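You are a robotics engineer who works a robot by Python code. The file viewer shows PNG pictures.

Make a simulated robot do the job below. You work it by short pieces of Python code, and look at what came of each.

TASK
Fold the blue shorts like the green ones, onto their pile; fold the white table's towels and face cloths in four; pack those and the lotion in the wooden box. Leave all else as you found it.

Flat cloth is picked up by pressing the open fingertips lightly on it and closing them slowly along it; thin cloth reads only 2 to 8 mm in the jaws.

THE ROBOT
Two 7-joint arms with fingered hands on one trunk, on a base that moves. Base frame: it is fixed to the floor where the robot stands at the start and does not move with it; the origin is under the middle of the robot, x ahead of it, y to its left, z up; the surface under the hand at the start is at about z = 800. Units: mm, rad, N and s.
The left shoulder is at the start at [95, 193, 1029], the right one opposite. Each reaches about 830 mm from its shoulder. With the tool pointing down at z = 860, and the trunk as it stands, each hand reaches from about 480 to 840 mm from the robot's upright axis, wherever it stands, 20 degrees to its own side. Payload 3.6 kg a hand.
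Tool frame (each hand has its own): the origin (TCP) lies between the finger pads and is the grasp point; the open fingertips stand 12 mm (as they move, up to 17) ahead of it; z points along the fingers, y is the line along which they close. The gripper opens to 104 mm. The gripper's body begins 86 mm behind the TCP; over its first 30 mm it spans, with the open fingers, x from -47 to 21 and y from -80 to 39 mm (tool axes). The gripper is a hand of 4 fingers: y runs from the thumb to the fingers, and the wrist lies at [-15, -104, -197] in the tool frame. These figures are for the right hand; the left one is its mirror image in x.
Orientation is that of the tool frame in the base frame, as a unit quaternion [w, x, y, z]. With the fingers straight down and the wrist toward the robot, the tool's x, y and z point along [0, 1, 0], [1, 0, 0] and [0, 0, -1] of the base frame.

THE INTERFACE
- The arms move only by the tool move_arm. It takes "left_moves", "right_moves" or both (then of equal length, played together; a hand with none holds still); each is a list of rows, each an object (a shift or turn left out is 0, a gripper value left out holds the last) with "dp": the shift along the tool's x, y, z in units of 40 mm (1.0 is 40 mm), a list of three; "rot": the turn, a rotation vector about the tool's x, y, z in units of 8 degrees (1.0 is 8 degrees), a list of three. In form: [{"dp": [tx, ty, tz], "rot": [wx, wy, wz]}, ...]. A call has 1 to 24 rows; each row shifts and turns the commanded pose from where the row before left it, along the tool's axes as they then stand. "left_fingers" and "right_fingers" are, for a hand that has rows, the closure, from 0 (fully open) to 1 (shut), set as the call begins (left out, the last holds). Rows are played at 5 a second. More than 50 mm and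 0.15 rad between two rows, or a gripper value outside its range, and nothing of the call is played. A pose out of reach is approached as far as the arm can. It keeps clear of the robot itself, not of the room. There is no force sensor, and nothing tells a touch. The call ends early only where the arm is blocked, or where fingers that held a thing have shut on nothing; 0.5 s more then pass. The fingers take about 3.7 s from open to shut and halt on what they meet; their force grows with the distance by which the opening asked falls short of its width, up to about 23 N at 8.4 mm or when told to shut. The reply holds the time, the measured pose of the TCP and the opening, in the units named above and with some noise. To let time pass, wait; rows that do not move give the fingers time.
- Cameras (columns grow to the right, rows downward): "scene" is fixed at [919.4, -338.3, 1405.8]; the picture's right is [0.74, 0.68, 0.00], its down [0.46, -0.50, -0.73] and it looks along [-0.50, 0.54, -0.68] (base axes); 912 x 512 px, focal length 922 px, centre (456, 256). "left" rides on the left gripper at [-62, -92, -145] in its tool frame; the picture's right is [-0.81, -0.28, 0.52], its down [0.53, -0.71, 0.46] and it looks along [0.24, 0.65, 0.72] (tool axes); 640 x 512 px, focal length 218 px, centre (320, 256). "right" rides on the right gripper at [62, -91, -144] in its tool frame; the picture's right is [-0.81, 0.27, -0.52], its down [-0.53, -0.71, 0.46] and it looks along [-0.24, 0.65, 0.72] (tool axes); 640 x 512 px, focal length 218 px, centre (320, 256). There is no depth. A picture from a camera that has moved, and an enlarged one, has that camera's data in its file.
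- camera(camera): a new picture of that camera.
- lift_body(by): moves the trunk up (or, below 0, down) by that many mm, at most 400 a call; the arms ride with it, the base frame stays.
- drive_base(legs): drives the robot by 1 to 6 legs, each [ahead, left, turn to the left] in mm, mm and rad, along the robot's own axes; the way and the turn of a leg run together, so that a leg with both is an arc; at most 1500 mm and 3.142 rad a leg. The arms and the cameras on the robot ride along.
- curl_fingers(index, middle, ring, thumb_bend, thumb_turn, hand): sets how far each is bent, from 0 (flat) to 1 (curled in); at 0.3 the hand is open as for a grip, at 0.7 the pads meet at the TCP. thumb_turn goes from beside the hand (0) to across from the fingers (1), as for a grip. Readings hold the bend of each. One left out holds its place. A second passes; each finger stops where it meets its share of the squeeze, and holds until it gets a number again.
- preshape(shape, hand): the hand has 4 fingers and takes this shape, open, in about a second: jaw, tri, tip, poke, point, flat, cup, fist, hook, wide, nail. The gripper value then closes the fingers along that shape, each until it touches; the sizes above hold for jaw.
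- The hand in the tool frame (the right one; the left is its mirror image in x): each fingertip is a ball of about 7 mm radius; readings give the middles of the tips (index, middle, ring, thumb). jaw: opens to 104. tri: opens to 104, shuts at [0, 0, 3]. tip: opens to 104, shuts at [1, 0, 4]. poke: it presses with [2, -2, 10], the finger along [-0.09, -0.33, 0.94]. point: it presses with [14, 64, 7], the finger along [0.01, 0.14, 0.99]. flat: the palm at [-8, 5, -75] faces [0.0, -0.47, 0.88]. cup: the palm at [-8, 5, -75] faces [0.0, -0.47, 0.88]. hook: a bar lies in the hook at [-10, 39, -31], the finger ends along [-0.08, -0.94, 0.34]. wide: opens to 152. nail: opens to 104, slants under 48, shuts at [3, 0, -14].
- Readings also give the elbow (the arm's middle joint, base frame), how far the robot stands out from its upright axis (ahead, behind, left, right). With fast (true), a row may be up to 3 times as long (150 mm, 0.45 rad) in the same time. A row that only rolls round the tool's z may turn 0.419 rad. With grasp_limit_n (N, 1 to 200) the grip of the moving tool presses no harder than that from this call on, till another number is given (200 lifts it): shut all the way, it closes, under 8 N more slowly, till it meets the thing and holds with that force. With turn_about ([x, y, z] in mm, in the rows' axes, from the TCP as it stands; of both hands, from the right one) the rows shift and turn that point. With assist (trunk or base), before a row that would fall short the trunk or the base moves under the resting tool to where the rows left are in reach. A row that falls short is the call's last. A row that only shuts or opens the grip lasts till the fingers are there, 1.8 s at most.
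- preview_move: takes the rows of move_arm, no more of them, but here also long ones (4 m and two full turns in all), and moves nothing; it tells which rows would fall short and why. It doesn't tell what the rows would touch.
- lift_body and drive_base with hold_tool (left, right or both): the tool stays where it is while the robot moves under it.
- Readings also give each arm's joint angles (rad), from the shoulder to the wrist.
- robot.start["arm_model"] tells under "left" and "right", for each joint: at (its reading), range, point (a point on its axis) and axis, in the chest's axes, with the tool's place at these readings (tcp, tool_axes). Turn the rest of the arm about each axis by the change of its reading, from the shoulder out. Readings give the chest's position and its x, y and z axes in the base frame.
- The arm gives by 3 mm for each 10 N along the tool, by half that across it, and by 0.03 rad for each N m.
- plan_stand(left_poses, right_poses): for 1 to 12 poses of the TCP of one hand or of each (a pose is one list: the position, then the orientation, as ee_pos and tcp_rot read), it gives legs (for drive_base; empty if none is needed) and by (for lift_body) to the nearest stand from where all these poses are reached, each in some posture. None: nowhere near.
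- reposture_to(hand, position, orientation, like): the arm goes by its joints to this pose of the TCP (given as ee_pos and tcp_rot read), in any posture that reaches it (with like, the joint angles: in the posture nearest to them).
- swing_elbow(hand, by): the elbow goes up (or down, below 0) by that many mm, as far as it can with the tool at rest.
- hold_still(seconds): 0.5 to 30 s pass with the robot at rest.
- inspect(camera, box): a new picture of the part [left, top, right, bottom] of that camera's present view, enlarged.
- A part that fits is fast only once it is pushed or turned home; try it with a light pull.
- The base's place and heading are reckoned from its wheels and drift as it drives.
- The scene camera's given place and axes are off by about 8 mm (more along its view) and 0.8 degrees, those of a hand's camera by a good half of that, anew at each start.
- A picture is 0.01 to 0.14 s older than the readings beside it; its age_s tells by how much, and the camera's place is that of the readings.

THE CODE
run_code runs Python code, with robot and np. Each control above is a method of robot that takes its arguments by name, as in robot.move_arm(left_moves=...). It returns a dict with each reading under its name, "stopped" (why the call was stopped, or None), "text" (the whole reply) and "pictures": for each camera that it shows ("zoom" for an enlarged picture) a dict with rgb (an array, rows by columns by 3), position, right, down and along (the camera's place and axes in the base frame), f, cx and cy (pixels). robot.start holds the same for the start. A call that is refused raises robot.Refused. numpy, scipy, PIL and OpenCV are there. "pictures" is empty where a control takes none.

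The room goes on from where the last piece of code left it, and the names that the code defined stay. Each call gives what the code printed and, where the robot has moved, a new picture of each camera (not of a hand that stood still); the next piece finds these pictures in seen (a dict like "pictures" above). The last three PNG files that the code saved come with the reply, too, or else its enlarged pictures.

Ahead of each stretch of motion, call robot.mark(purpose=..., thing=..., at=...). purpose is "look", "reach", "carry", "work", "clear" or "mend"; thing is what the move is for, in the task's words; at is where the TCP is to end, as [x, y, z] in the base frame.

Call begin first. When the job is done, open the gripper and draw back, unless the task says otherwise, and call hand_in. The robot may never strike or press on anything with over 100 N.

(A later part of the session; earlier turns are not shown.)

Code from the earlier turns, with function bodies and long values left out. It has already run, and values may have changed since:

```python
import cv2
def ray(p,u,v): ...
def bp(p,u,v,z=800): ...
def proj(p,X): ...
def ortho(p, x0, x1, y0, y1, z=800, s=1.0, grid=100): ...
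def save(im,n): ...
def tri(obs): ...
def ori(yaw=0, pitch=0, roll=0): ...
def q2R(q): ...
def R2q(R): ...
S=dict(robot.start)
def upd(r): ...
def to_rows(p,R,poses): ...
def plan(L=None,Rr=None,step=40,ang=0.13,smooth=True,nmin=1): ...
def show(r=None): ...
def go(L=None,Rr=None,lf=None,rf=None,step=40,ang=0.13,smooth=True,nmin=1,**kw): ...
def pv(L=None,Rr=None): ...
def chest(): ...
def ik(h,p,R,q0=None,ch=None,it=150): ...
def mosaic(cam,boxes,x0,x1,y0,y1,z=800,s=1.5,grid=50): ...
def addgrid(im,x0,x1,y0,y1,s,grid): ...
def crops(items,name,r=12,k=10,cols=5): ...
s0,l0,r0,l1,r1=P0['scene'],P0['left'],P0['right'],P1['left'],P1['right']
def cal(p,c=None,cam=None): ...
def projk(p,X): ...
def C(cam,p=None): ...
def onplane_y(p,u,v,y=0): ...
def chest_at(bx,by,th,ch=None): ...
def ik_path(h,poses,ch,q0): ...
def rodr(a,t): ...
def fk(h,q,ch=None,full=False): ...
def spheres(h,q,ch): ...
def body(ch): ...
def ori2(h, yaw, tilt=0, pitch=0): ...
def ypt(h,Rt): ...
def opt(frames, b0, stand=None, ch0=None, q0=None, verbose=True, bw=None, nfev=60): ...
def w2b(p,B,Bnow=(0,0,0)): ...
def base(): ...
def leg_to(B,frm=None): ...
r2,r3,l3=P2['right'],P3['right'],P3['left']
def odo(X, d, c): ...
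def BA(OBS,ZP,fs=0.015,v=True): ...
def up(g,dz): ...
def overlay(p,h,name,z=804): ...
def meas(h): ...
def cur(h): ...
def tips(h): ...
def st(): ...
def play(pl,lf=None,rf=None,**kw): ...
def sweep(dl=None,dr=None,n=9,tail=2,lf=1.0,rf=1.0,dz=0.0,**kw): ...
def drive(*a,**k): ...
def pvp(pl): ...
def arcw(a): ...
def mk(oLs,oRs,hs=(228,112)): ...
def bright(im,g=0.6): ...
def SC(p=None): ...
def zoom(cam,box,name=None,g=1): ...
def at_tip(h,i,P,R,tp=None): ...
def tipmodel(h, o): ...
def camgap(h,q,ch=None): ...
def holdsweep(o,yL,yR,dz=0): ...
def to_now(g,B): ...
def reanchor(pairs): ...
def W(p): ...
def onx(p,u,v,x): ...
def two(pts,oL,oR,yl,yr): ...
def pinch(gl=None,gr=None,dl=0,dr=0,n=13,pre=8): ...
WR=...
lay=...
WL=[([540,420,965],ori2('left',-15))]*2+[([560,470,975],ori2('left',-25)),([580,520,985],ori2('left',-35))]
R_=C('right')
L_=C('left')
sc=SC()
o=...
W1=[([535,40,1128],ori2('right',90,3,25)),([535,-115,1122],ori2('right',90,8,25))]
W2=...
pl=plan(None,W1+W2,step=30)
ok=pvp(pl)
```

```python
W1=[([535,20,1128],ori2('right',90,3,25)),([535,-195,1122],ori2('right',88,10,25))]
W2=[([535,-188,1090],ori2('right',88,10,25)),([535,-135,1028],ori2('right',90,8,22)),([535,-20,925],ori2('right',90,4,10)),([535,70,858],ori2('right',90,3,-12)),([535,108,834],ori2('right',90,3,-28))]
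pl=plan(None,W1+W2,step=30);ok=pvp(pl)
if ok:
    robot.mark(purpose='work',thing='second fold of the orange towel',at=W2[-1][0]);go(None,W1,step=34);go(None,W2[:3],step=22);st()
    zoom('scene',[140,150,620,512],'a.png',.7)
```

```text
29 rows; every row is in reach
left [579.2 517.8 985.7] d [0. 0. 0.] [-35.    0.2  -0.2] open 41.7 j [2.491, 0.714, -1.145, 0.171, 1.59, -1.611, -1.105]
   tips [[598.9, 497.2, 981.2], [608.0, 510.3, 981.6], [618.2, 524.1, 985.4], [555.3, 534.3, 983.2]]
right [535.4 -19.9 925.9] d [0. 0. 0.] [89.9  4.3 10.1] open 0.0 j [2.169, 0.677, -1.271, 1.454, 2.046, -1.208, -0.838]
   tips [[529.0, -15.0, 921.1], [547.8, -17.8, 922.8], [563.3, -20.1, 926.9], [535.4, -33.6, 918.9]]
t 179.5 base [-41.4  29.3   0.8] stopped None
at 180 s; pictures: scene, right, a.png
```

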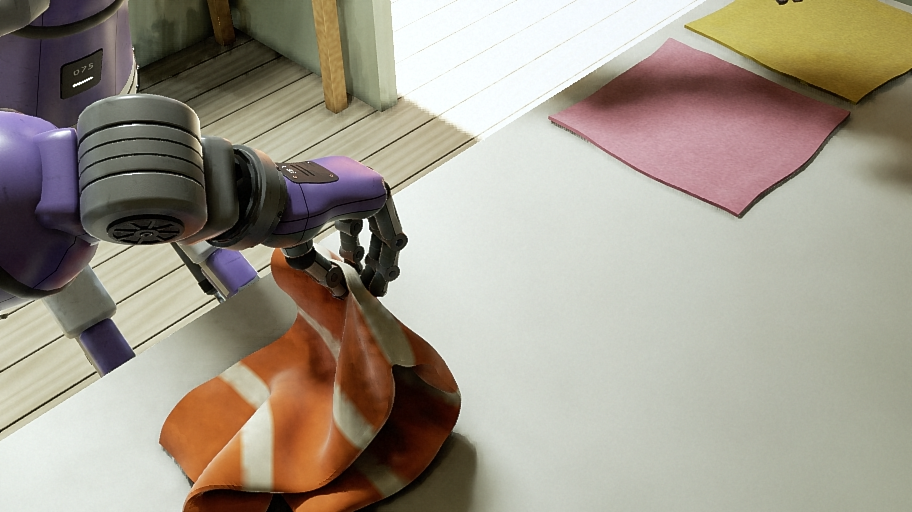

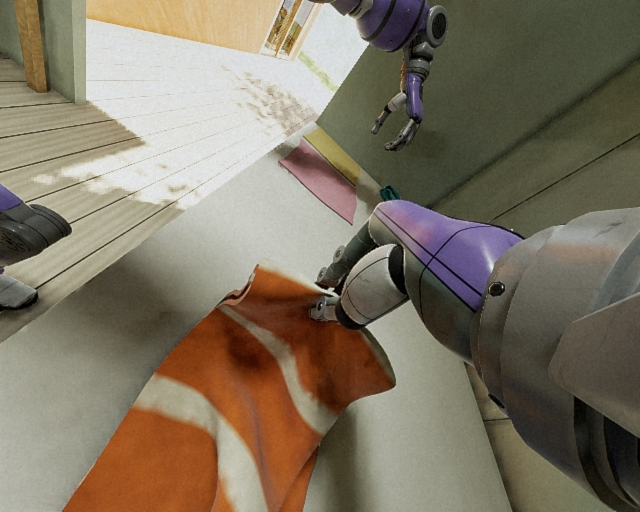

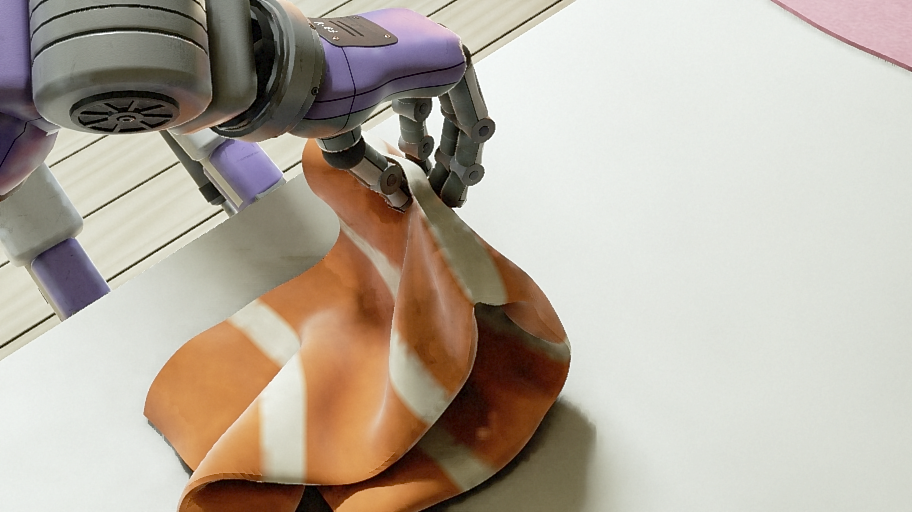

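```python
go(None,W2[3:],step=18,ang=0.1);st()
zoom('scene',[140,190,620,512],'a.png',.7);zoom('left',[400,0,640,200],'b.png',.9);
```

```text
left [579.1 518.3 985.9] d [0. 0. 0.] [-35.    0.2  -0.2] open 41.7 j [2.484, 0.714, -1.103, 0.171, 1.552, -1.613, -1.107]
   tips [[598.8, 497.7, 981.4], [607.9, 510.8, 981.8], [618.1, 524.6, 985.6], [555.2, 534.8, 983.4]]
right [534.7 107.8 832.8] d [-0.3 -0.2 -1.2] [ 89.8   3.  -28.2] open 0.0 j [2.302, -0.026, -1.653, 0.981, 1.744, -1.401, -0.586]
   tips [[527.8, 108.5, 827.8], [548.0, 105.4, 829.5], [562.6, 107.9, 833.1], [534.2, 91.8, 836.5]]
t 182.4 base [-41.3  29.4   0.8] stopped None
at 182 s; pictures: scene, right, a.png, b.png
```

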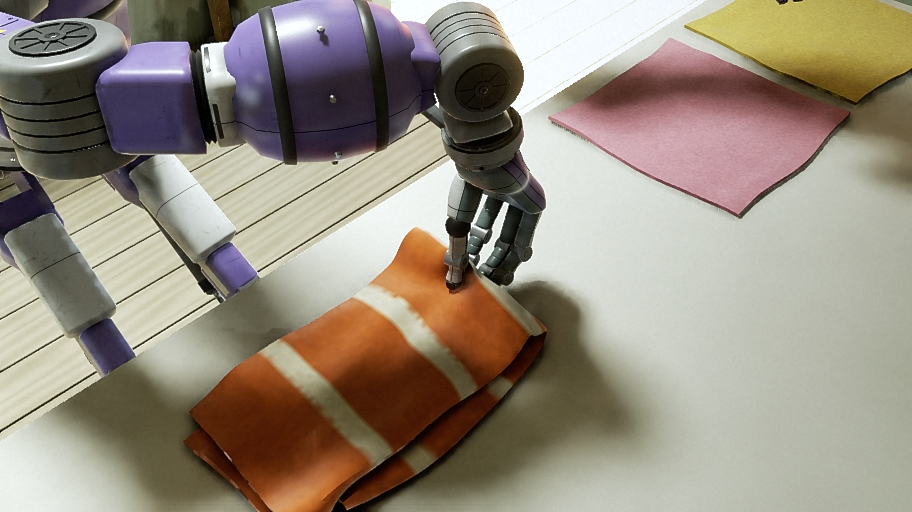

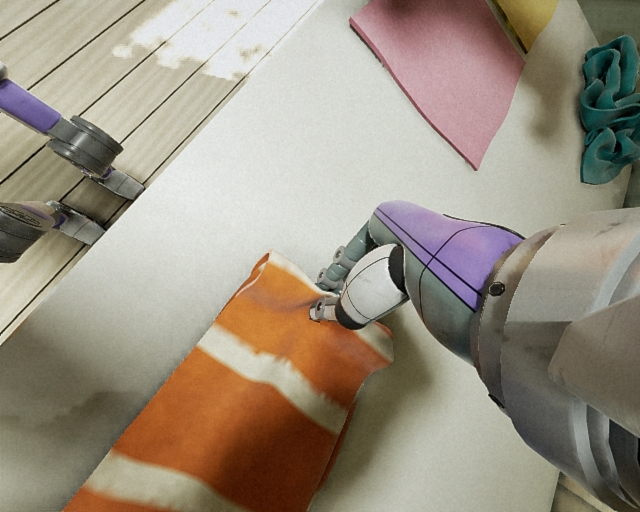

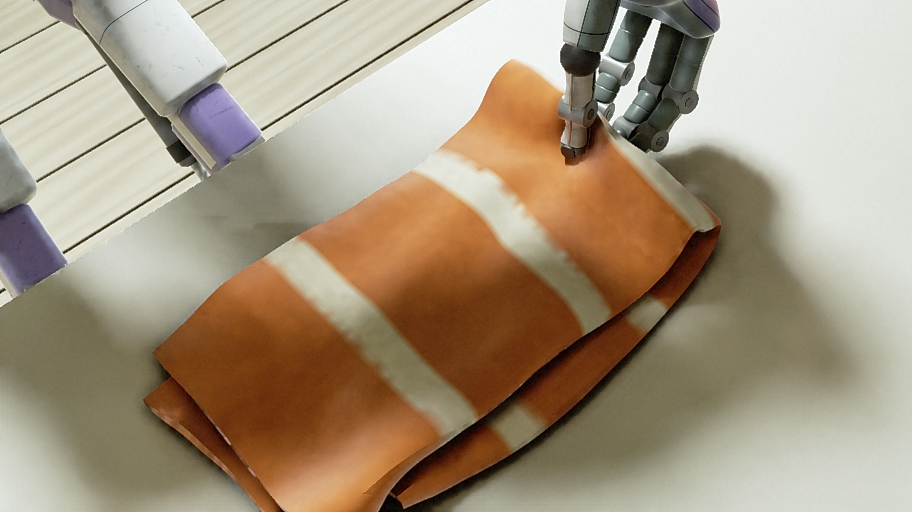

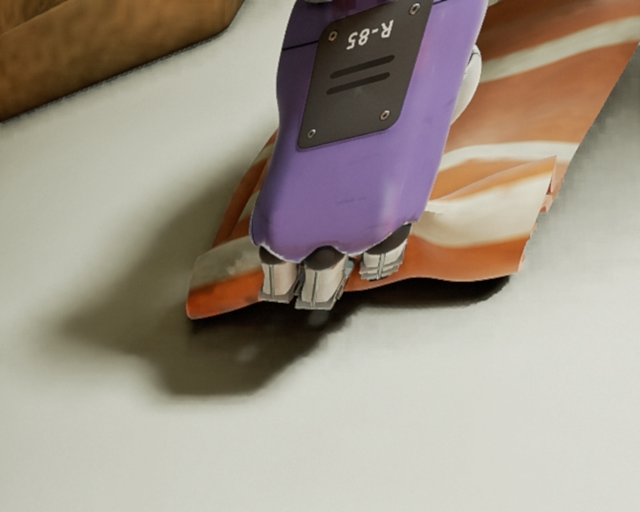

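```python
robot.mark(purpose='clear',thing='orange towel',at=[580,200,960])
p,R=cur('right');go(None,[(p+[0,8,3],R)],rf=0.58,nmin=7)
WR=[(p+[0,35,22],R),([545,170,900],ori2('right',75,3,-12)),([600,190,1000],ori2('right',20,0,0))]
WL=[cur('left'),([570,510,990],ori2('left',-25)),([580,500,1000],ori2('left',-10))]
pl=plan(WL,WR,step=30,ang=0.14)
if pvp(pl):
    play(pl);st()
    zs=zoom('scene',[140,190,620,512],'b.png',.7);save(ortho(zs,400,700,-250,250,z=818,s=1.8,grid=50),'a.png')
```

```text
11 rows; every row is in reach
left [ 581.3  500.8 1000.5] d [0. 0. 0.] [-10.4  -0.   -0.2] open 41.7 j [2.337, 1.007, -1.11, 0.958, 1.461, -1.452, -0.267]
   tips [[607.7, 490.3, 996.0], [610.6, 505.9, 996.3], [614.1, 522.7, 1000.1], [552.7, 505.8, 998.0]]
right [ 599.7  190.9 1000.4] d [0. 0. 0.] [20.4 -0.3 -0.2] open 44.2 j [2.578, -0.138, -1.611, 0.848, 1.511, -1.237, 0.703]
   tips [[625.2, 206.0, 996.1], [631.0, 190.6, 996.0], [636.1, 175.3, 1000.1], [572.3, 179.8, 997.1]]
t 186.6 base [-41.3  29.3   0.8] stopped None
at 187 s; pictures: scene, right, left, b.png, a.png
```

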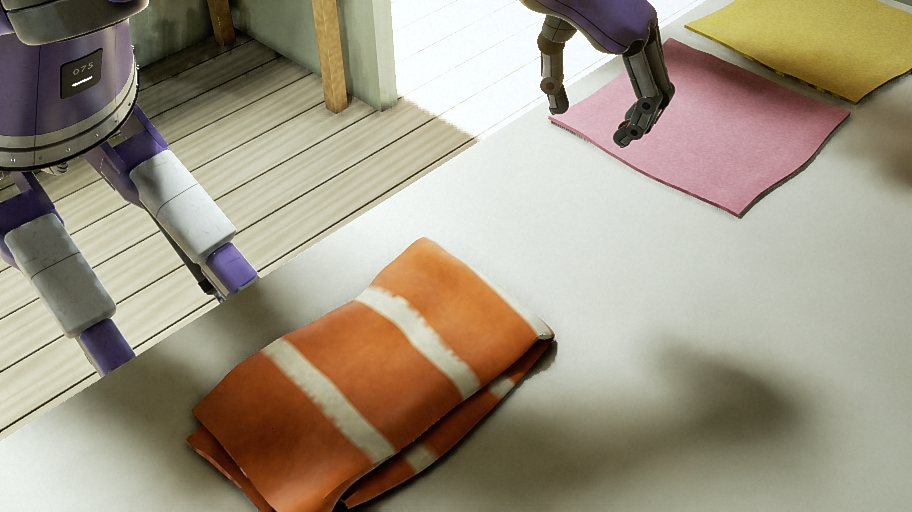

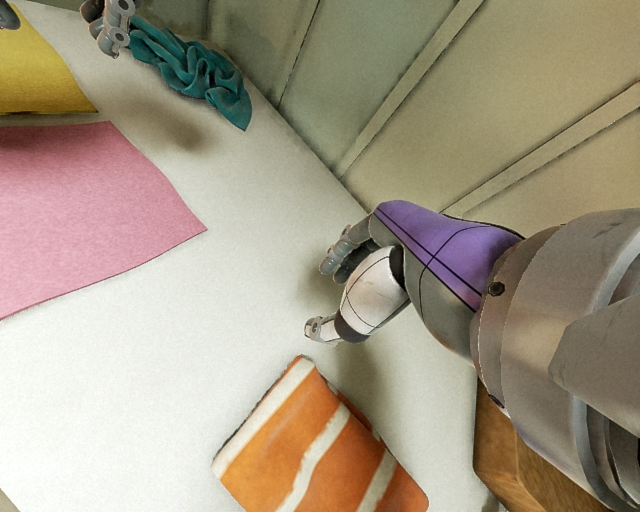

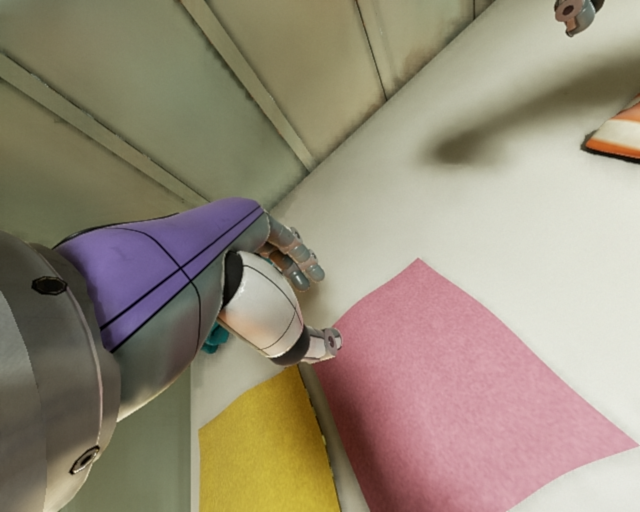

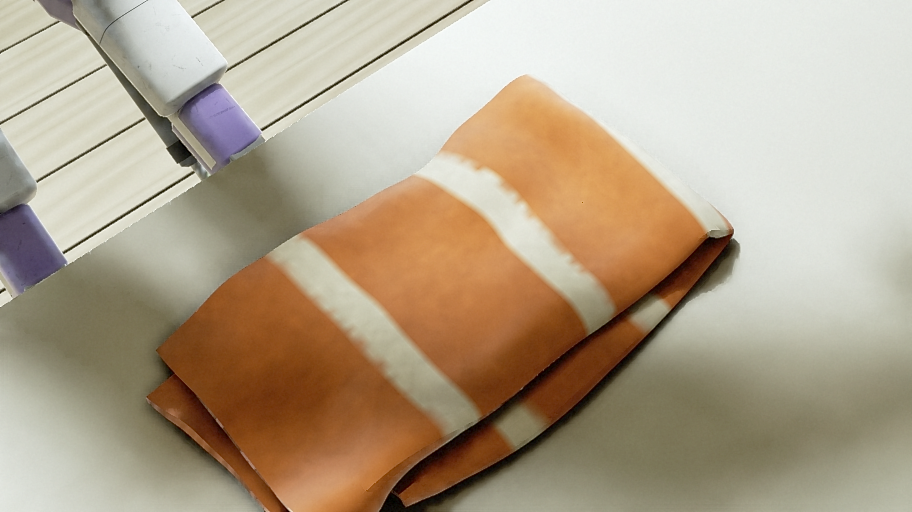

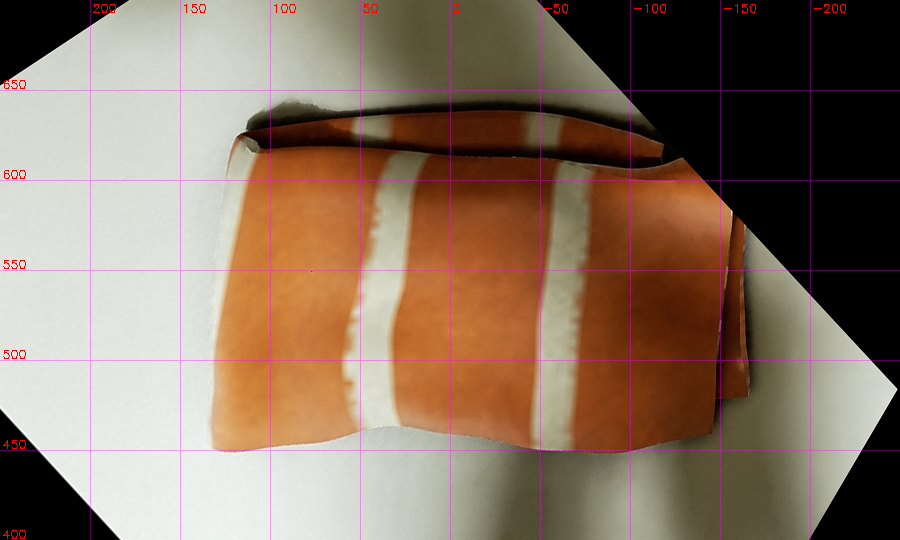

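```python
L_,R_=C('left'),C('right')
print(onx(R_,208,35,1135),onx(R_,211,5,1135),onx(cal(l1),358,180,1135),onx(cal(l1),300,110,1135),onx(cal(r3),280,97,1135))
print(tri([(cal(l1),358,180),(cal(r3),280,97)]))
zoom('right',[110,0,270,140],'a.png',.6);
```

```text
[1135.         1015.29265842  773.90395208] [1135.         1015.78512989  849.92945155] [1135.          958.99947732  763.79256478] [1135.         1022.96313645 1093.14357018] [1135.         1035.73108491  766.16392527]
(array([1079.64253674,  910.93505428,  807.43957654]), [array([-0.3, -1.1]), array([-1.2,  0.3])])
at 187 s; pictures: a.png
```

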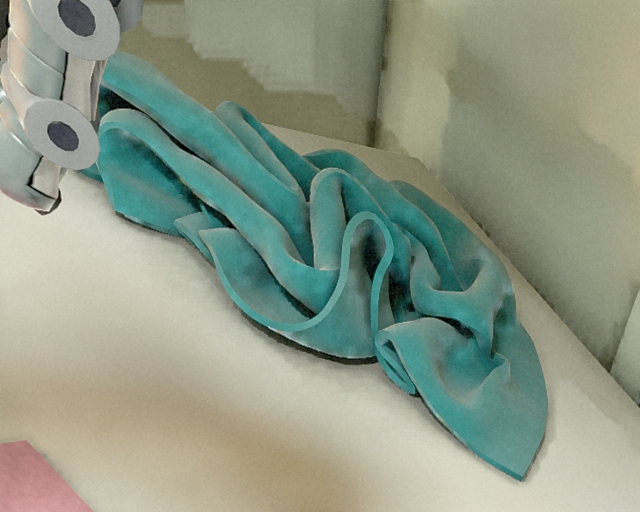

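```python
print(S['stands out'],S['left_elbow'])
robot.mark(purpose='reach',thing='teal towel',at=[840,880,1000])
drive((215,420,0));st();show();print(S['stands out'])
```

```text
[710.0, 290.0, 560.0, 260.0] [230.0, 476.0, 1067.0]
left [ 842.1  884.8 1000.1] d [0. 0. 0.] [-10.7   0.    0. ] open 41.7 j [2.335, 1.011, -1.112, 0.969, 1.456, -1.45, -0.253]
   tips [[868.5, 874.1, 995.7], [871.4, 889.7, 996.0], [875.0, 906.6, 999.8], [813.6, 890.0, 997.5]]
right [857.2 574.6 999.9] d [0. 0. 0.] [19.8 -0.1 -0.2] open 44.2 j [2.578, -0.136, -1.613, 0.848, 1.511, -1.236, 0.698]
   tips [[882.9, 589.5, 995.6], [888.4, 574.0, 995.6], [893.4, 558.6, 999.6], [829.7, 563.8, 996.6]]
t 190.8 base [210.2 419.4  -0.1] stopped None
left [842.1, 884.8, 1000.1] [0.0, 0.77, 0.638, 0.0] open 41.7 j [2.335, 1.011, -1.112, 0.969, 1.456, -1.45, -0.253] elb [490.0, 865.0, 1066.0]
right [857.2, 574.6, 999.9] [-0.002, 0.575, 0.818, -0.001] open 44.2 j [2.578, -0.136, -1.613, 0.848, 1.511, -1.236, 0.698] elb [591.0, 301.0, 1139.1]
t 190.8 base [210.2, 419.4, -0.002] chest [290.3, 421.4, 1040.9] stopped None
[710.0, 290.0, 560.0, 260.0]
at 191 s; pictures: scene, right, left
```

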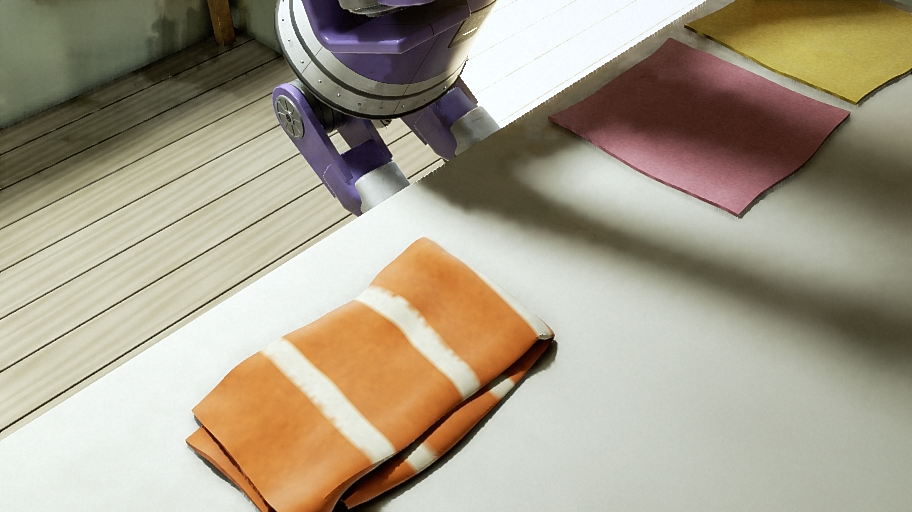

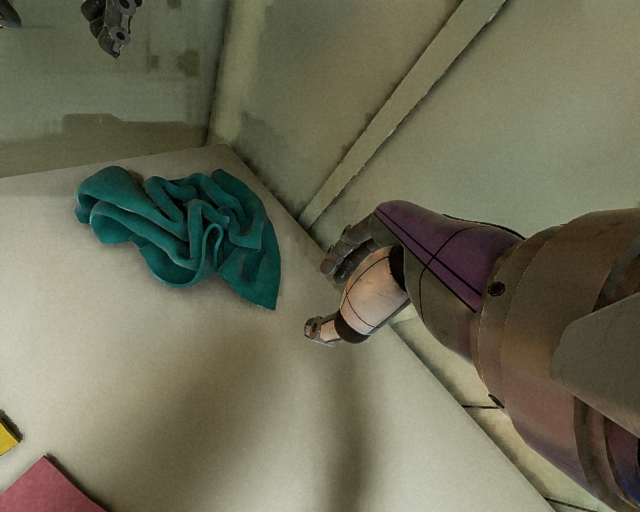

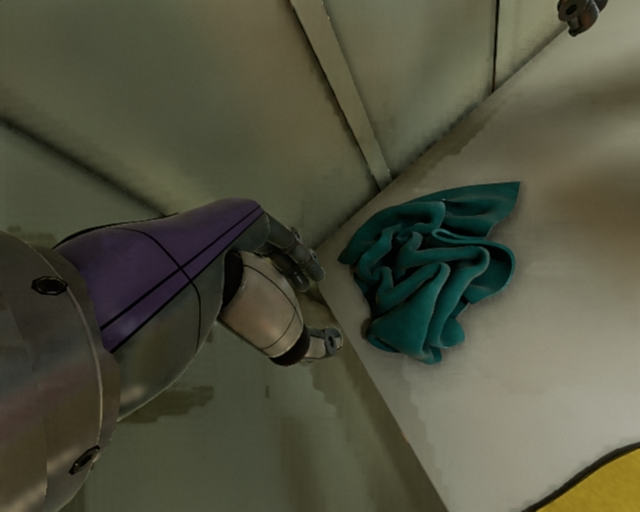

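```python
L_,R_=C('left'),C('right')
def big(cam,box,name,g=.55):
    x0,y0,x1,y1=box;xm,ym=(x0+x1)//2,(y0+y1)//2
    base_=C(cam) if cam!='scene' else SC();k=1200/(x1-x0);Wd,H=1200,int((y1-y0)*k)
    q=dict(base_);q['f']=base_['f']*k;q['cx']=(base_['cx']+.5-x0)*k-.5;q['cy']=(base_['cy']+.5-y0)*k-.5
    out=np.zeros((H,Wd,3),'f4');ref=cv2.resize(np.ascontiguousarray(base_['rgb'][y0:y1,x0:x1]),(Wd,H)).astype('f4')
    for b in((x0,y0,xm+4,ym+4),(xm-4,y0,x1,ym+4),(x0,ym-4,xm+4,y1),(xm-4,ym-4,x1,y1)):
        p=zoom(cam,b);s=q['f']/p['f'];M=np.array([[s,0,q['cx']-s*p['cx']],[0,s,q['cy']-s*p['cy']]])
        w=cv2.warpAffine(np.ascontiguousarray(p['rgb']),M,(Wd,H),flags=cv2.INTER_CUBIC).astype('f4');m=cv2.warpAffine(np.ones(p['rgb'].shape[:2],'f4'),M,(Wd,H))>.999
        m=cv2.erode(m.astype('u1'),np.ones((3,3)))>0
        out[m]=w[m]*ref[m].mean(0)/w[m].mean(0)
    q['rgb']=np.clip(out,0,255).astype('u1');save(bright(q['rgb'],g),name);return q
zl=big('left',[325,170,535,375],'a.png',.5);zr=big('right',[65,155,290,320],'b.png',.55)
```

```text
at 191 s; pictures: a.png, b.png
```

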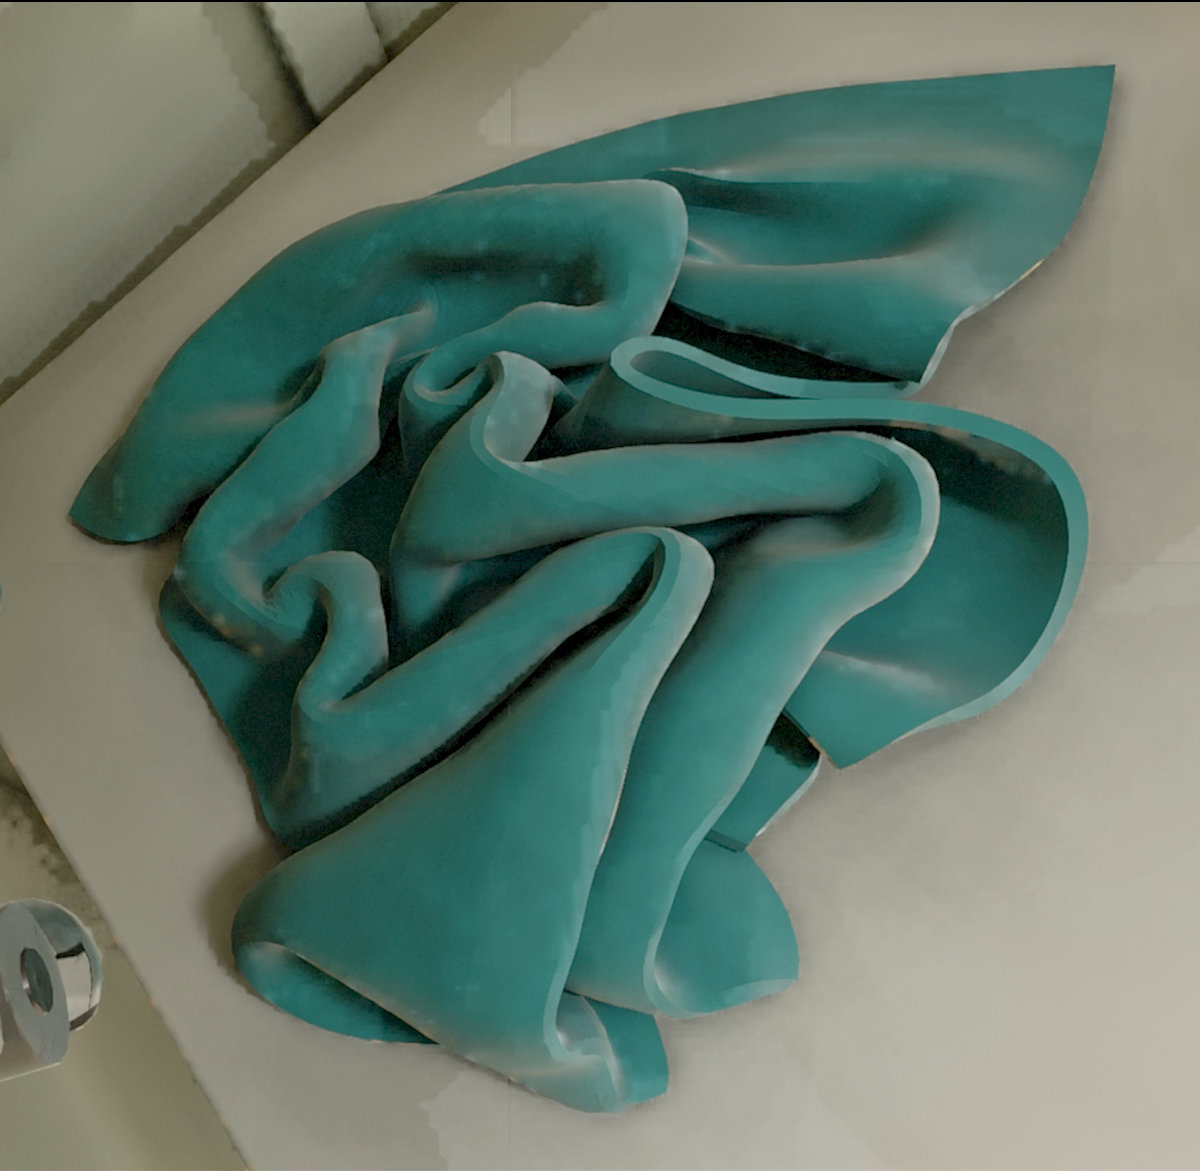

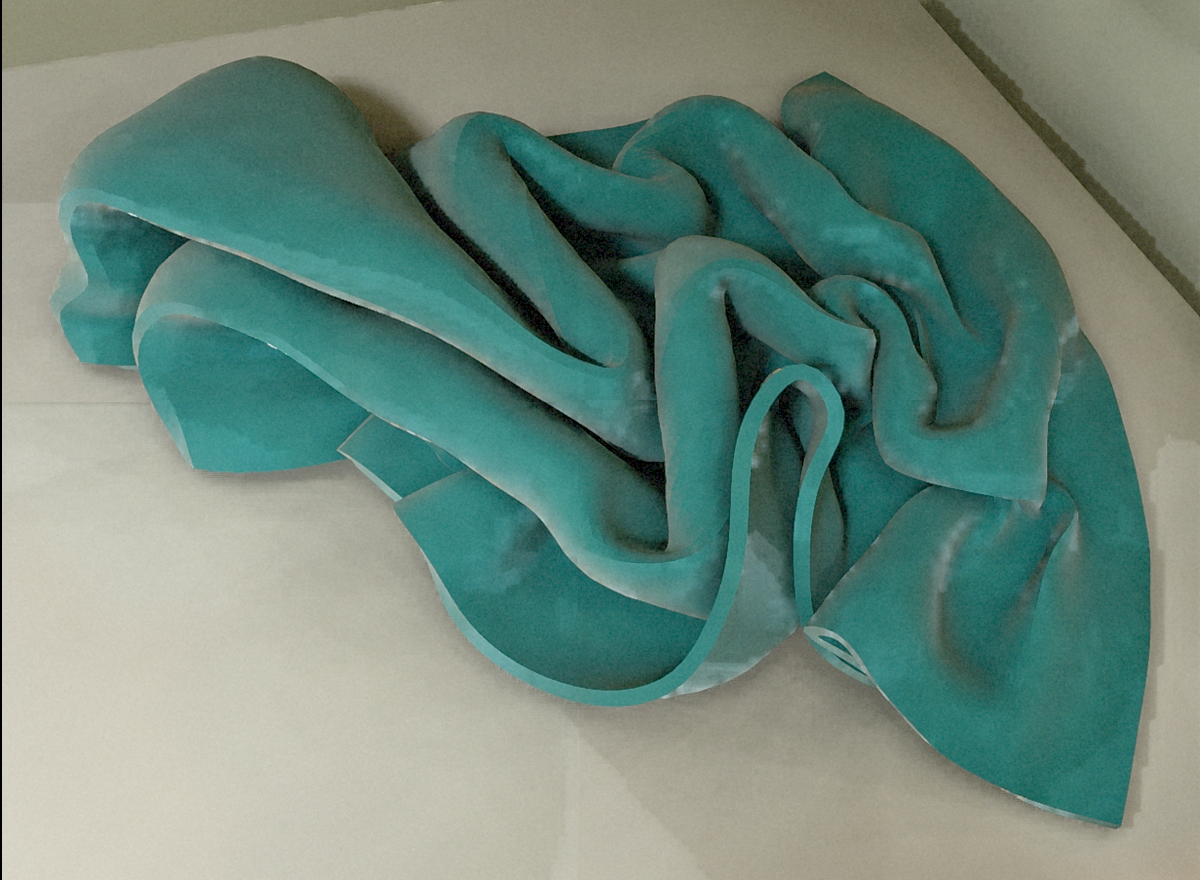

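```python
E=[((1114,66),(1121,825)),((1060,245),(955,765)),((960,320),(880,690)),((922,382),(808,628)),((780,385),(803,520)),((625,350),(800,372)),((760,408),(742,480)),((950,415),(715,620)),((1078,520),(610,698)),((1020,680),(480,650)),((940,722),(432,570)),((840,768),(396,507)),((820,760),(398,498)),((745,850),(340,452))]
P=[]
for a,b in E:
    X,e=tri([(zl,*a),(zr,*b)]);P.append(X);print(a,X.round(),np.round(e[0]))
P=np.array(P);print(np.r_[0,np.cumsum(np.linalg.norm(np.diff(P,axis=0),axis=1))].round())
print('B',tri([(zl,68,517),(zr,825,72)]),'lobe',tri([(zl,798,975),(zr,192,468)]),'lobe2',tri([(zl,667,1090),(zr,80,360)]))
zoom('left',[435,282,490,335],'a.png',.5);zoom('right',[118,222,168,268],'b.png',.5)
save(np.hstack([bright(ortho(p,780,1100,550,920,z=806,s=2,grid=50),.55) for p in(zl,zr)]),'c.png')
```

```text
(1114, 66) [907. 585. 807.] [5. 4.]
(1060, 245) [882. 632. 805.] [2. 2.]
(960, 320) [880. 663. 809.] [6. 5.]
(922, 382) [870. 687. 821.] [1. 1.]
(780, 385) [886. 711. 834.] [4. 3.]
(625, 350) [900. 737. 866.] [8. 7.]
(760, 408) [876. 724. 848.] [10.  8.]
(950, 415) [851. 698. 838.] [14. 10.]
(1078, 520) [823. 698. 826.] [11.  8.]
(1020, 680) [810. 729. 814.] [4. 3.]
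(940, 722) [812. 749. 823.] [0. 1.]
(840, 768) [816. 769. 821.] [3. 2.]
(820, 760) [819. 771. 821.] [6. 6.]
(745, 850) [817. 795. 809.] [2. 2.]
[  0.  54.  86. 114. 145. 189. 221. 259. 289. 325. 347. 368. 371. 398.]
B (array([1024.85004444,  870.75939062,  805.37674607]), [array([2.1, 2.4]), array([ 2.2, -1.9])]) lobe (array([792.70683601, 806.03885706, 806.87320161]), [array([2.7, 2.8]), array([ 3.2, -1.5])]) lobe2 (array([790.78642534, 843.68266185, 805.21038734]), [array([1.2, 1.5]), array([ 1.7, -0.6])])
at 191 s; pictures: a.png, b.png, c.png
```

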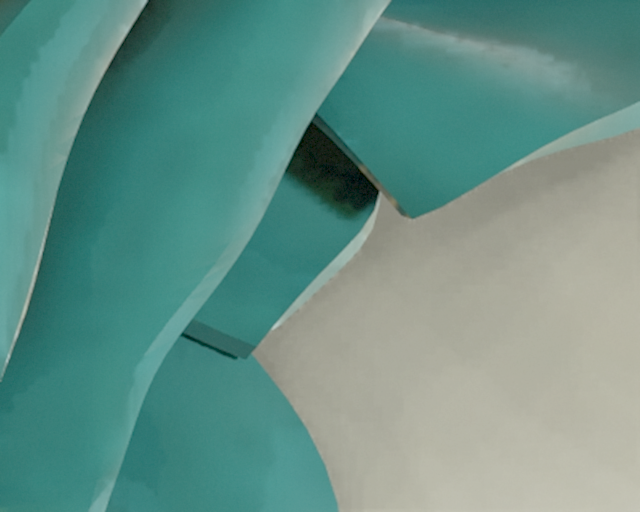

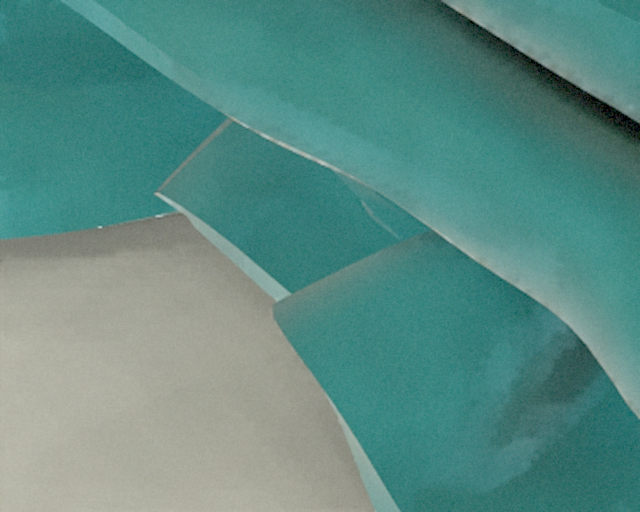

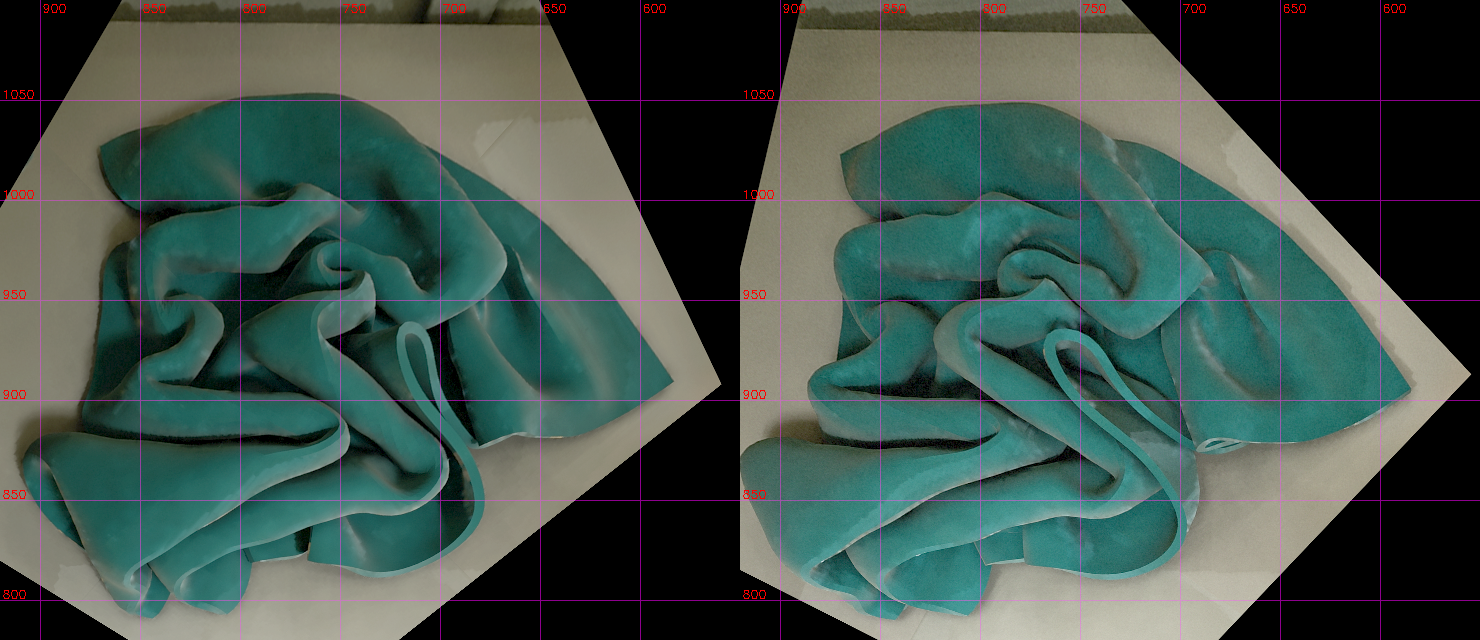

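```python
A=np.array([907.,583]);e1=np.array([np.cos(np.radians(118)),np.sin(np.radians(118))]);e2=np.array([np.cos(np.radians(36)),np.sin(np.radians(36))])
for yaw,tilt in((77,10),(77,20),(95,20),(110,20),(110,28)):
    u=np.array([np.cos(np.radians(yaw)),np.sin(np.radians(yaw))]);th=A+e1*6+e2*8;g=(np.r_[th+u*26,813],ori2('right',yaw,tilt,0))
    for B in((210,419,0),(255,430,0),(250,430,12)):
        q,a,b,el=ik('right',*g,None,chest_at(*B));print(yaw,tilt,B,q.round(2),round(a),el.round())
```

```text
77 10 (210, 419, 0) [ 2.13 -0.36 -1.33  0.07  1.72 -0.97 -1.02] 58 [ 597.  335. 1005.]
77 10 (255, 430, 0) [ 2.14 -0.26 -1.48  0.48  1.72 -0.96 -0.75] 0 [ 643.  347. 1014.]
77 10 (250, 430, 12) [ 2.17  0.2  -1.58  0.99  1.65 -0.88 -0.44] 0 [ 694.  295. 1019.]
77 20 (210, 419, 0) [ 2.15 -0.36 -1.57  0.31  1.75 -0.8  -0.87] 8 [ 586.  364. 1013.]
77 20 (255, 430, 0) [ 2.18 -0.13 -1.64  0.84  1.55 -0.79 -0.47] 0 [ 655.  308. 1021.]
77 20 (250, 430, 12) [ 2.24  0.24 -1.73  1.18  1.44 -0.75 -0.22] 0 [ 695.  281. 1036.]
95 20 (210, 419, 0) [ 2.12 -0.36 -1.29  0.1   1.78 -0.99 -1.42] 37 [ 597.  336. 1003.]
95 20 (255, 430, 0) [ 2.12 -0.15 -1.48  0.71  1.75 -0.91 -1.03] 0 [ 653.  312. 1006.]
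95 20 (250, 430, 12) [ 2.15  0.26 -1.57  1.09  1.69 -0.83 -0.79] 0 [ 695.  276. 1013.]
110 20 (210, 419, 0) [ 2.08 -0.26 -1.26  0.32  1.8  -1.11 -1.57] 48 [ 587.  362. 1015.]
110 20 (255, 430, 0) [ 2.11 -0.26 -1.35  0.41  1.88 -1.12 -1.51] 0 [ 643.  346. 1008.]
110 20 (250, 430, 12) [ 2.1   0.22 -1.44  0.96  1.85 -1.   -1.22] 0 [ 694.  286. 1000.]
110 28 (210, 419, 0) [ 2.11 -0.36 -1.21  0.09  1.84 -1.05 -1.8 ] 21 [596. 337. 999.]
110 28 (255, 430, 0) [ 2.08 -0.07 -1.44  0.81  1.82 -0.91 -1.36] 0 [657. 289. 995.]
110 28 (250, 430, 12) [ 2.11  0.32 -1.52  1.16  1.79 -0.81 -1.16] 0 [ 695.  257. 1002.]
at 191 s; pictures: none, as the robot has not moved
```

```python
B4=(250,435,10);yaw=105;u=np.array([np.cos(np.radians(yaw)),np.sin(np.radians(yaw))])
oA=ori2('right',yaw,15,0);gR=at_tip('right',3,np.r_[A+e1*6+e2*9,809.3],oA,tipmodel('right',40));print(gR[0])
a=to_now(([790,850,970],ori2('left',-15)),B4);b=to_now(up(gR,90),B4);print(a[0],b[0])
pl=plan([a],[b],step=35,ang=0.145)
if pvp(pl):
    robot.mark(purpose='reach',thing='teal towel, free corner',at=[float(x) for x in gR[0]]);play(pl,0.66,0.63);drive(B4);st();print(S['stands out'],S['left_elbow'])
```

```text
[903.98638311 620.05413968 812.62439495]
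[814.68882262 733.11685215 970.        ] [886.52118053 486.72670103 902.62439495]
10 rows; every row is in reach
left [788.5 852.  970. ] d [0. 0. 0.] [-14.7   0.2  -0. ] open 36.1 j [2.203, 1.063, -1.108, 1.513, 1.538, -1.382, 0.0]
   tips [[811.0, 839.9, 966.0], [814.6, 856.3, 967.4], [820.0, 872.8, 970.5], [764.5, 858.5, 966.3]]
right [902.9 622.8 902.5] d [0. 0. 0.] [105.1  14.8   0. ] open 38.1 j [2.234, 0.103, -1.318, 0.789, 1.831, -1.222, -1.1]
   tips [[891.7, 646.4, 897.6], [907.4, 650.6, 903.0], [921.8, 655.7, 907.4], [910.6, 596.8, 899.5]]
t 194.8 base [255.  434.7  10.4] stopped None
[710.0, 290.0, 520.0, 270.0] [434.0, 930.0, 1041.0]
at 195 s; pictures: scene, right, left
```

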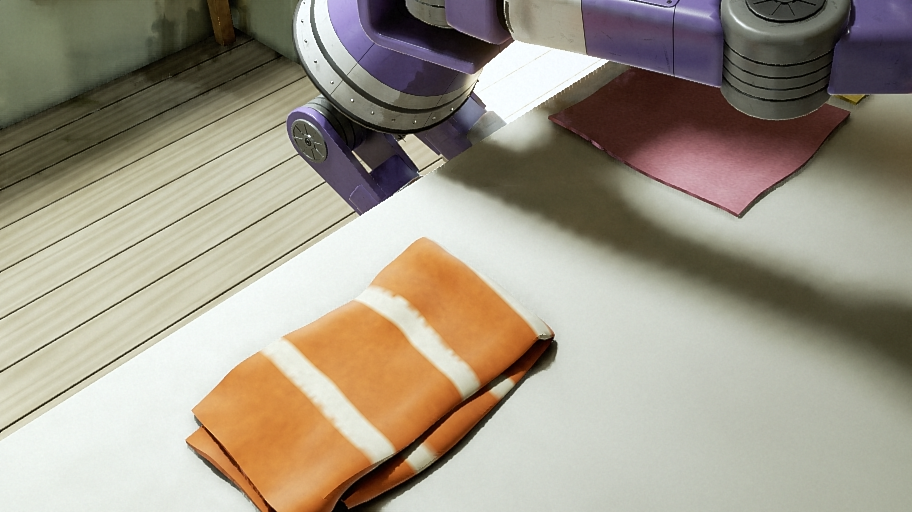

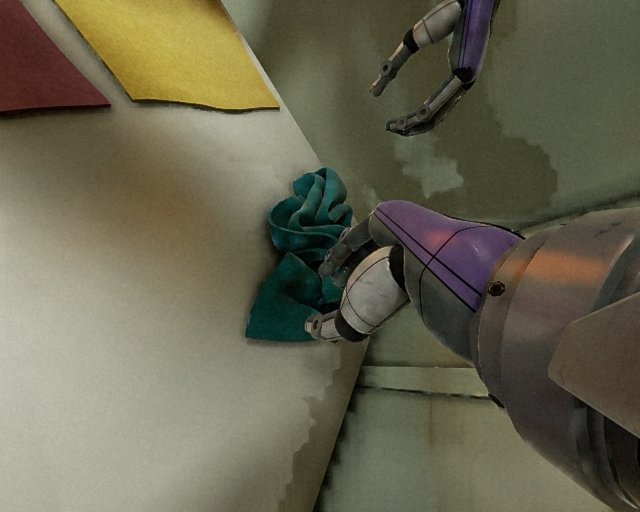

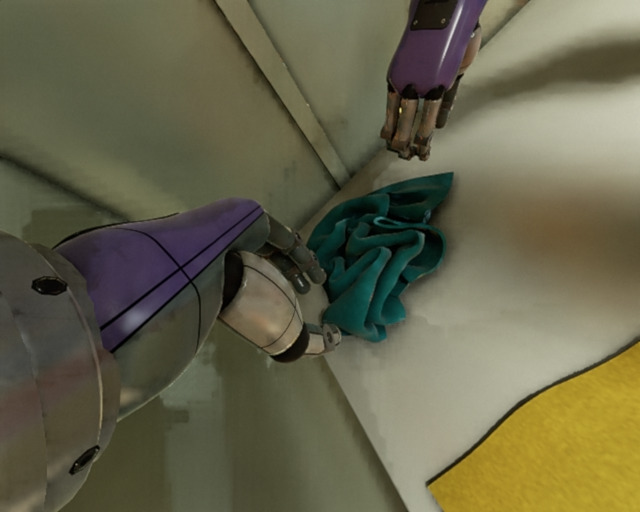

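```python
L_,R_=C('left'),C('right')
print(tri([(R_,246,338),(L_,453,172)]),bp(R_,246,338,805),bp(R_,310,342,805),bp(R_,257,298,805))
zr=zoom('right',[220,240,380,368]);zr['rgb']=bright(zr['rgb'],.55);overlay(zr,'right','a.png',805)
zoom('left',[375,255,455,345],'b.png',.5);zoom('right',[255,165,345,255],'c.png',.5);
```

```text
(array([906.43670228, 588.44147703, 806.1314768 ]), [array([0.8, 0.3]), array([0.6, 0.2])]) [905.96571484 588.49070767 805.        ] [976.96361542 643.54178249 805.        ] [884.73739332 626.73949896 805.        ]
at 195 s; pictures: a.png, b.png, c.png
```

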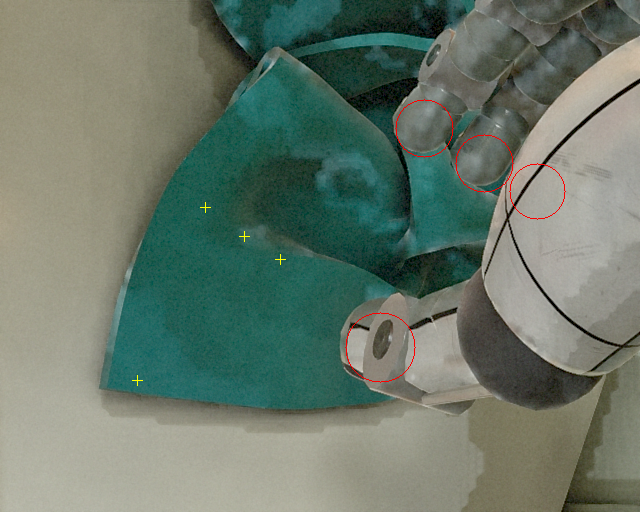

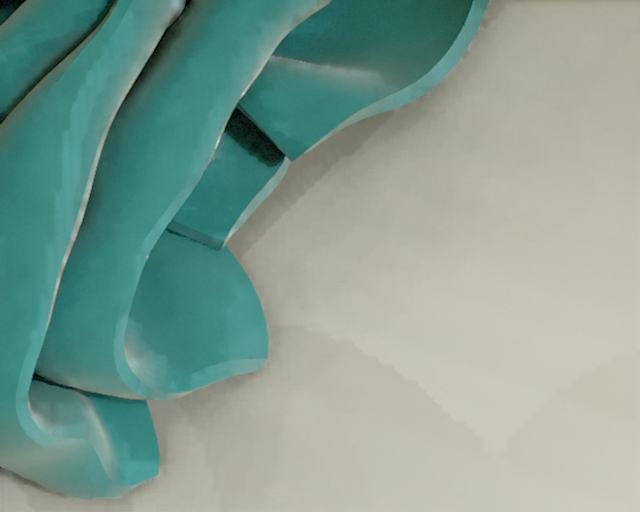

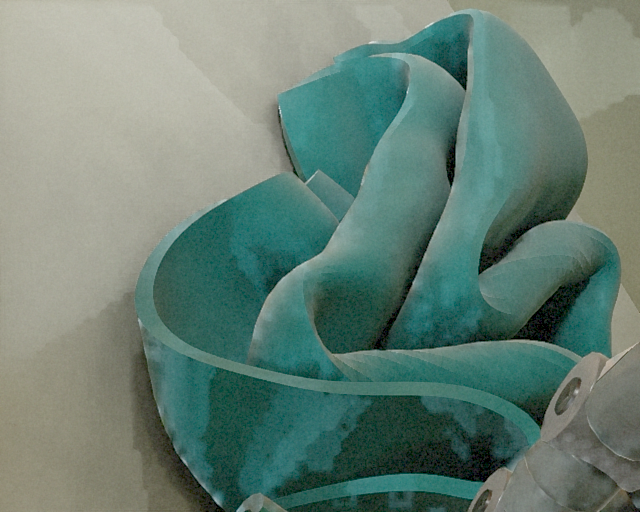

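```python
gR=at_tip('right',3,[909,600,809.3],oA,tipmodel('right',40))
pinch(None,gR,0,16,n=7)
zoom('right',[240,240,400,368],'a.png',.55);
```

```text
left [788.1 851.9 970.6] d [0. 0. 0.] [-14.7   0.2  -0. ] open 36.1 j [2.203, 1.063, -1.108, 1.513, 1.538, -1.382, 0.0]
   tips [[810.6, 839.8, 966.6], [814.2, 856.2, 968.0], [819.6, 872.7, 971.1], [764.1, 858.4, 966.9]]
right [901.  626.8 815. ] d [-0.5  0.3  2.4] [105.2  14.9   0.2] open 38.4 j [2.07, 0.115, -1.321, 0.831, 1.752, -1.101, -1.14]
   tips [[891.3, 650.1, 810.0], [905.4, 654.6, 815.6], [919.9, 659.7, 820.1], [909.1, 599.8, 811.7]]
t 196.5 base [255.3 434.8  10.4] stopped None
left [788.  851.8 970.6] d [0. 0. 0.] [-14.7   0.2  -0. ] open 36.1 j [2.203, 1.063, -1.108, 1.513, 1.538, -1.382, 0.0]
   tips [[810.5, 839.7, 966.6], [814.1, 856.1, 968.0], [819.5, 872.6, 971.1], [764.0, 858.3, 966.9]]
right [897.3 642.5 816.3] d [-0.1  0.6  3.7] [105.1  15.    0.2] open 0.0 j [2.075, 0.068, -1.319, 0.791, 1.742, -1.098, -1.133]
   tips [[891.7, 646.1, 809.6], [909.1, 647.8, 815.8], [923.2, 648.9, 822.9], [902.6, 632.9, 813.1]]
t 198.5 base [255.2 434.8  10.4] stopped None
[[-6.0, 24.8, 4.0], [10.8, 24.1, 2.6], [28.1, 25.2, -0.4], [0.2, -24.9, 3.7]] [[6.0, 4.9, 5.3], [-12.2, 2.0, 3.8], [-27.5, -0.5, 0.5], [-1.7, -10.7, 3.7]]
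at 199 s; pictures: scene, right, a.png
```

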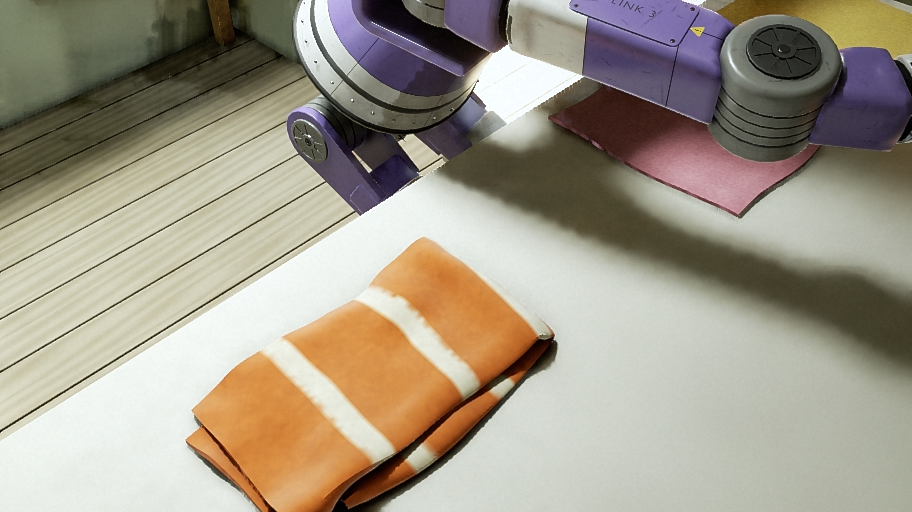

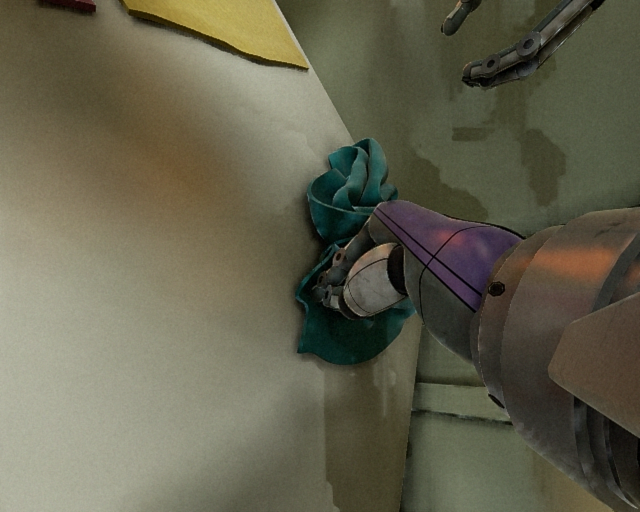

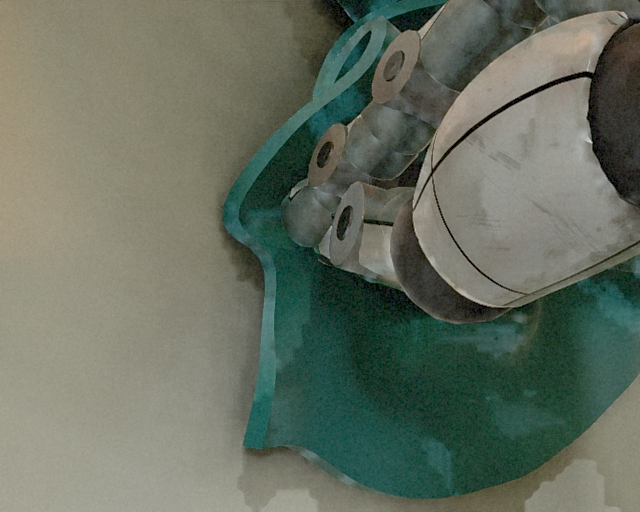

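```python
def level(h,yaw,tilt,o,dthumb=-0.6):
    tp=tipmodel(h,o);best=None
    for pt in np.arange(-10,10,0.1):
        R=ori2(h,yaw,tilt,pt);z=R.apply(tp)[:,2];e=abs(z[3]-z[:2].min()-dthumb)
        if best is None or e<best[0]:best=(e,R,pt)
    return best[1]
oA=level('right',103,5,42,-1.0);gR=at_tip('right',3,[909,599,808.6],oA,tipmodel('right',42));print(gR[0],ypt('right',oA.as_matrix()))
pl=plan(None,[up(cur('right'),14),up(gR,20)],step=5,nmin=8)
if pvp(plan(None,[up(gR,20),gR,(gR[0]+[-4,17,0],oA)])):
    robot.mark(purpose='mend',thing='teal towel, free corner',at=[float(x) for x in gR[0]]);play(pl,None,0.6);st()
    zr=zoom('right',[220,240,380,368]);zr['rgb']=bright(zr['rgb'],.55);overlay(zr,'right','a.png',805)
```

```text
[902.82226066 626.68547323 812.94660197] [103.   5.   2.]
3 rows; right hand would fall short: row 3 (row 3: the arm is stretched; short by 9.0 mm and 0.0 rad; the last pose is in reach with the trunk moved by -50.0 mm; with assist the robot looks for a place from which the rows are in reach)
at 199 s; pictures: scene
```

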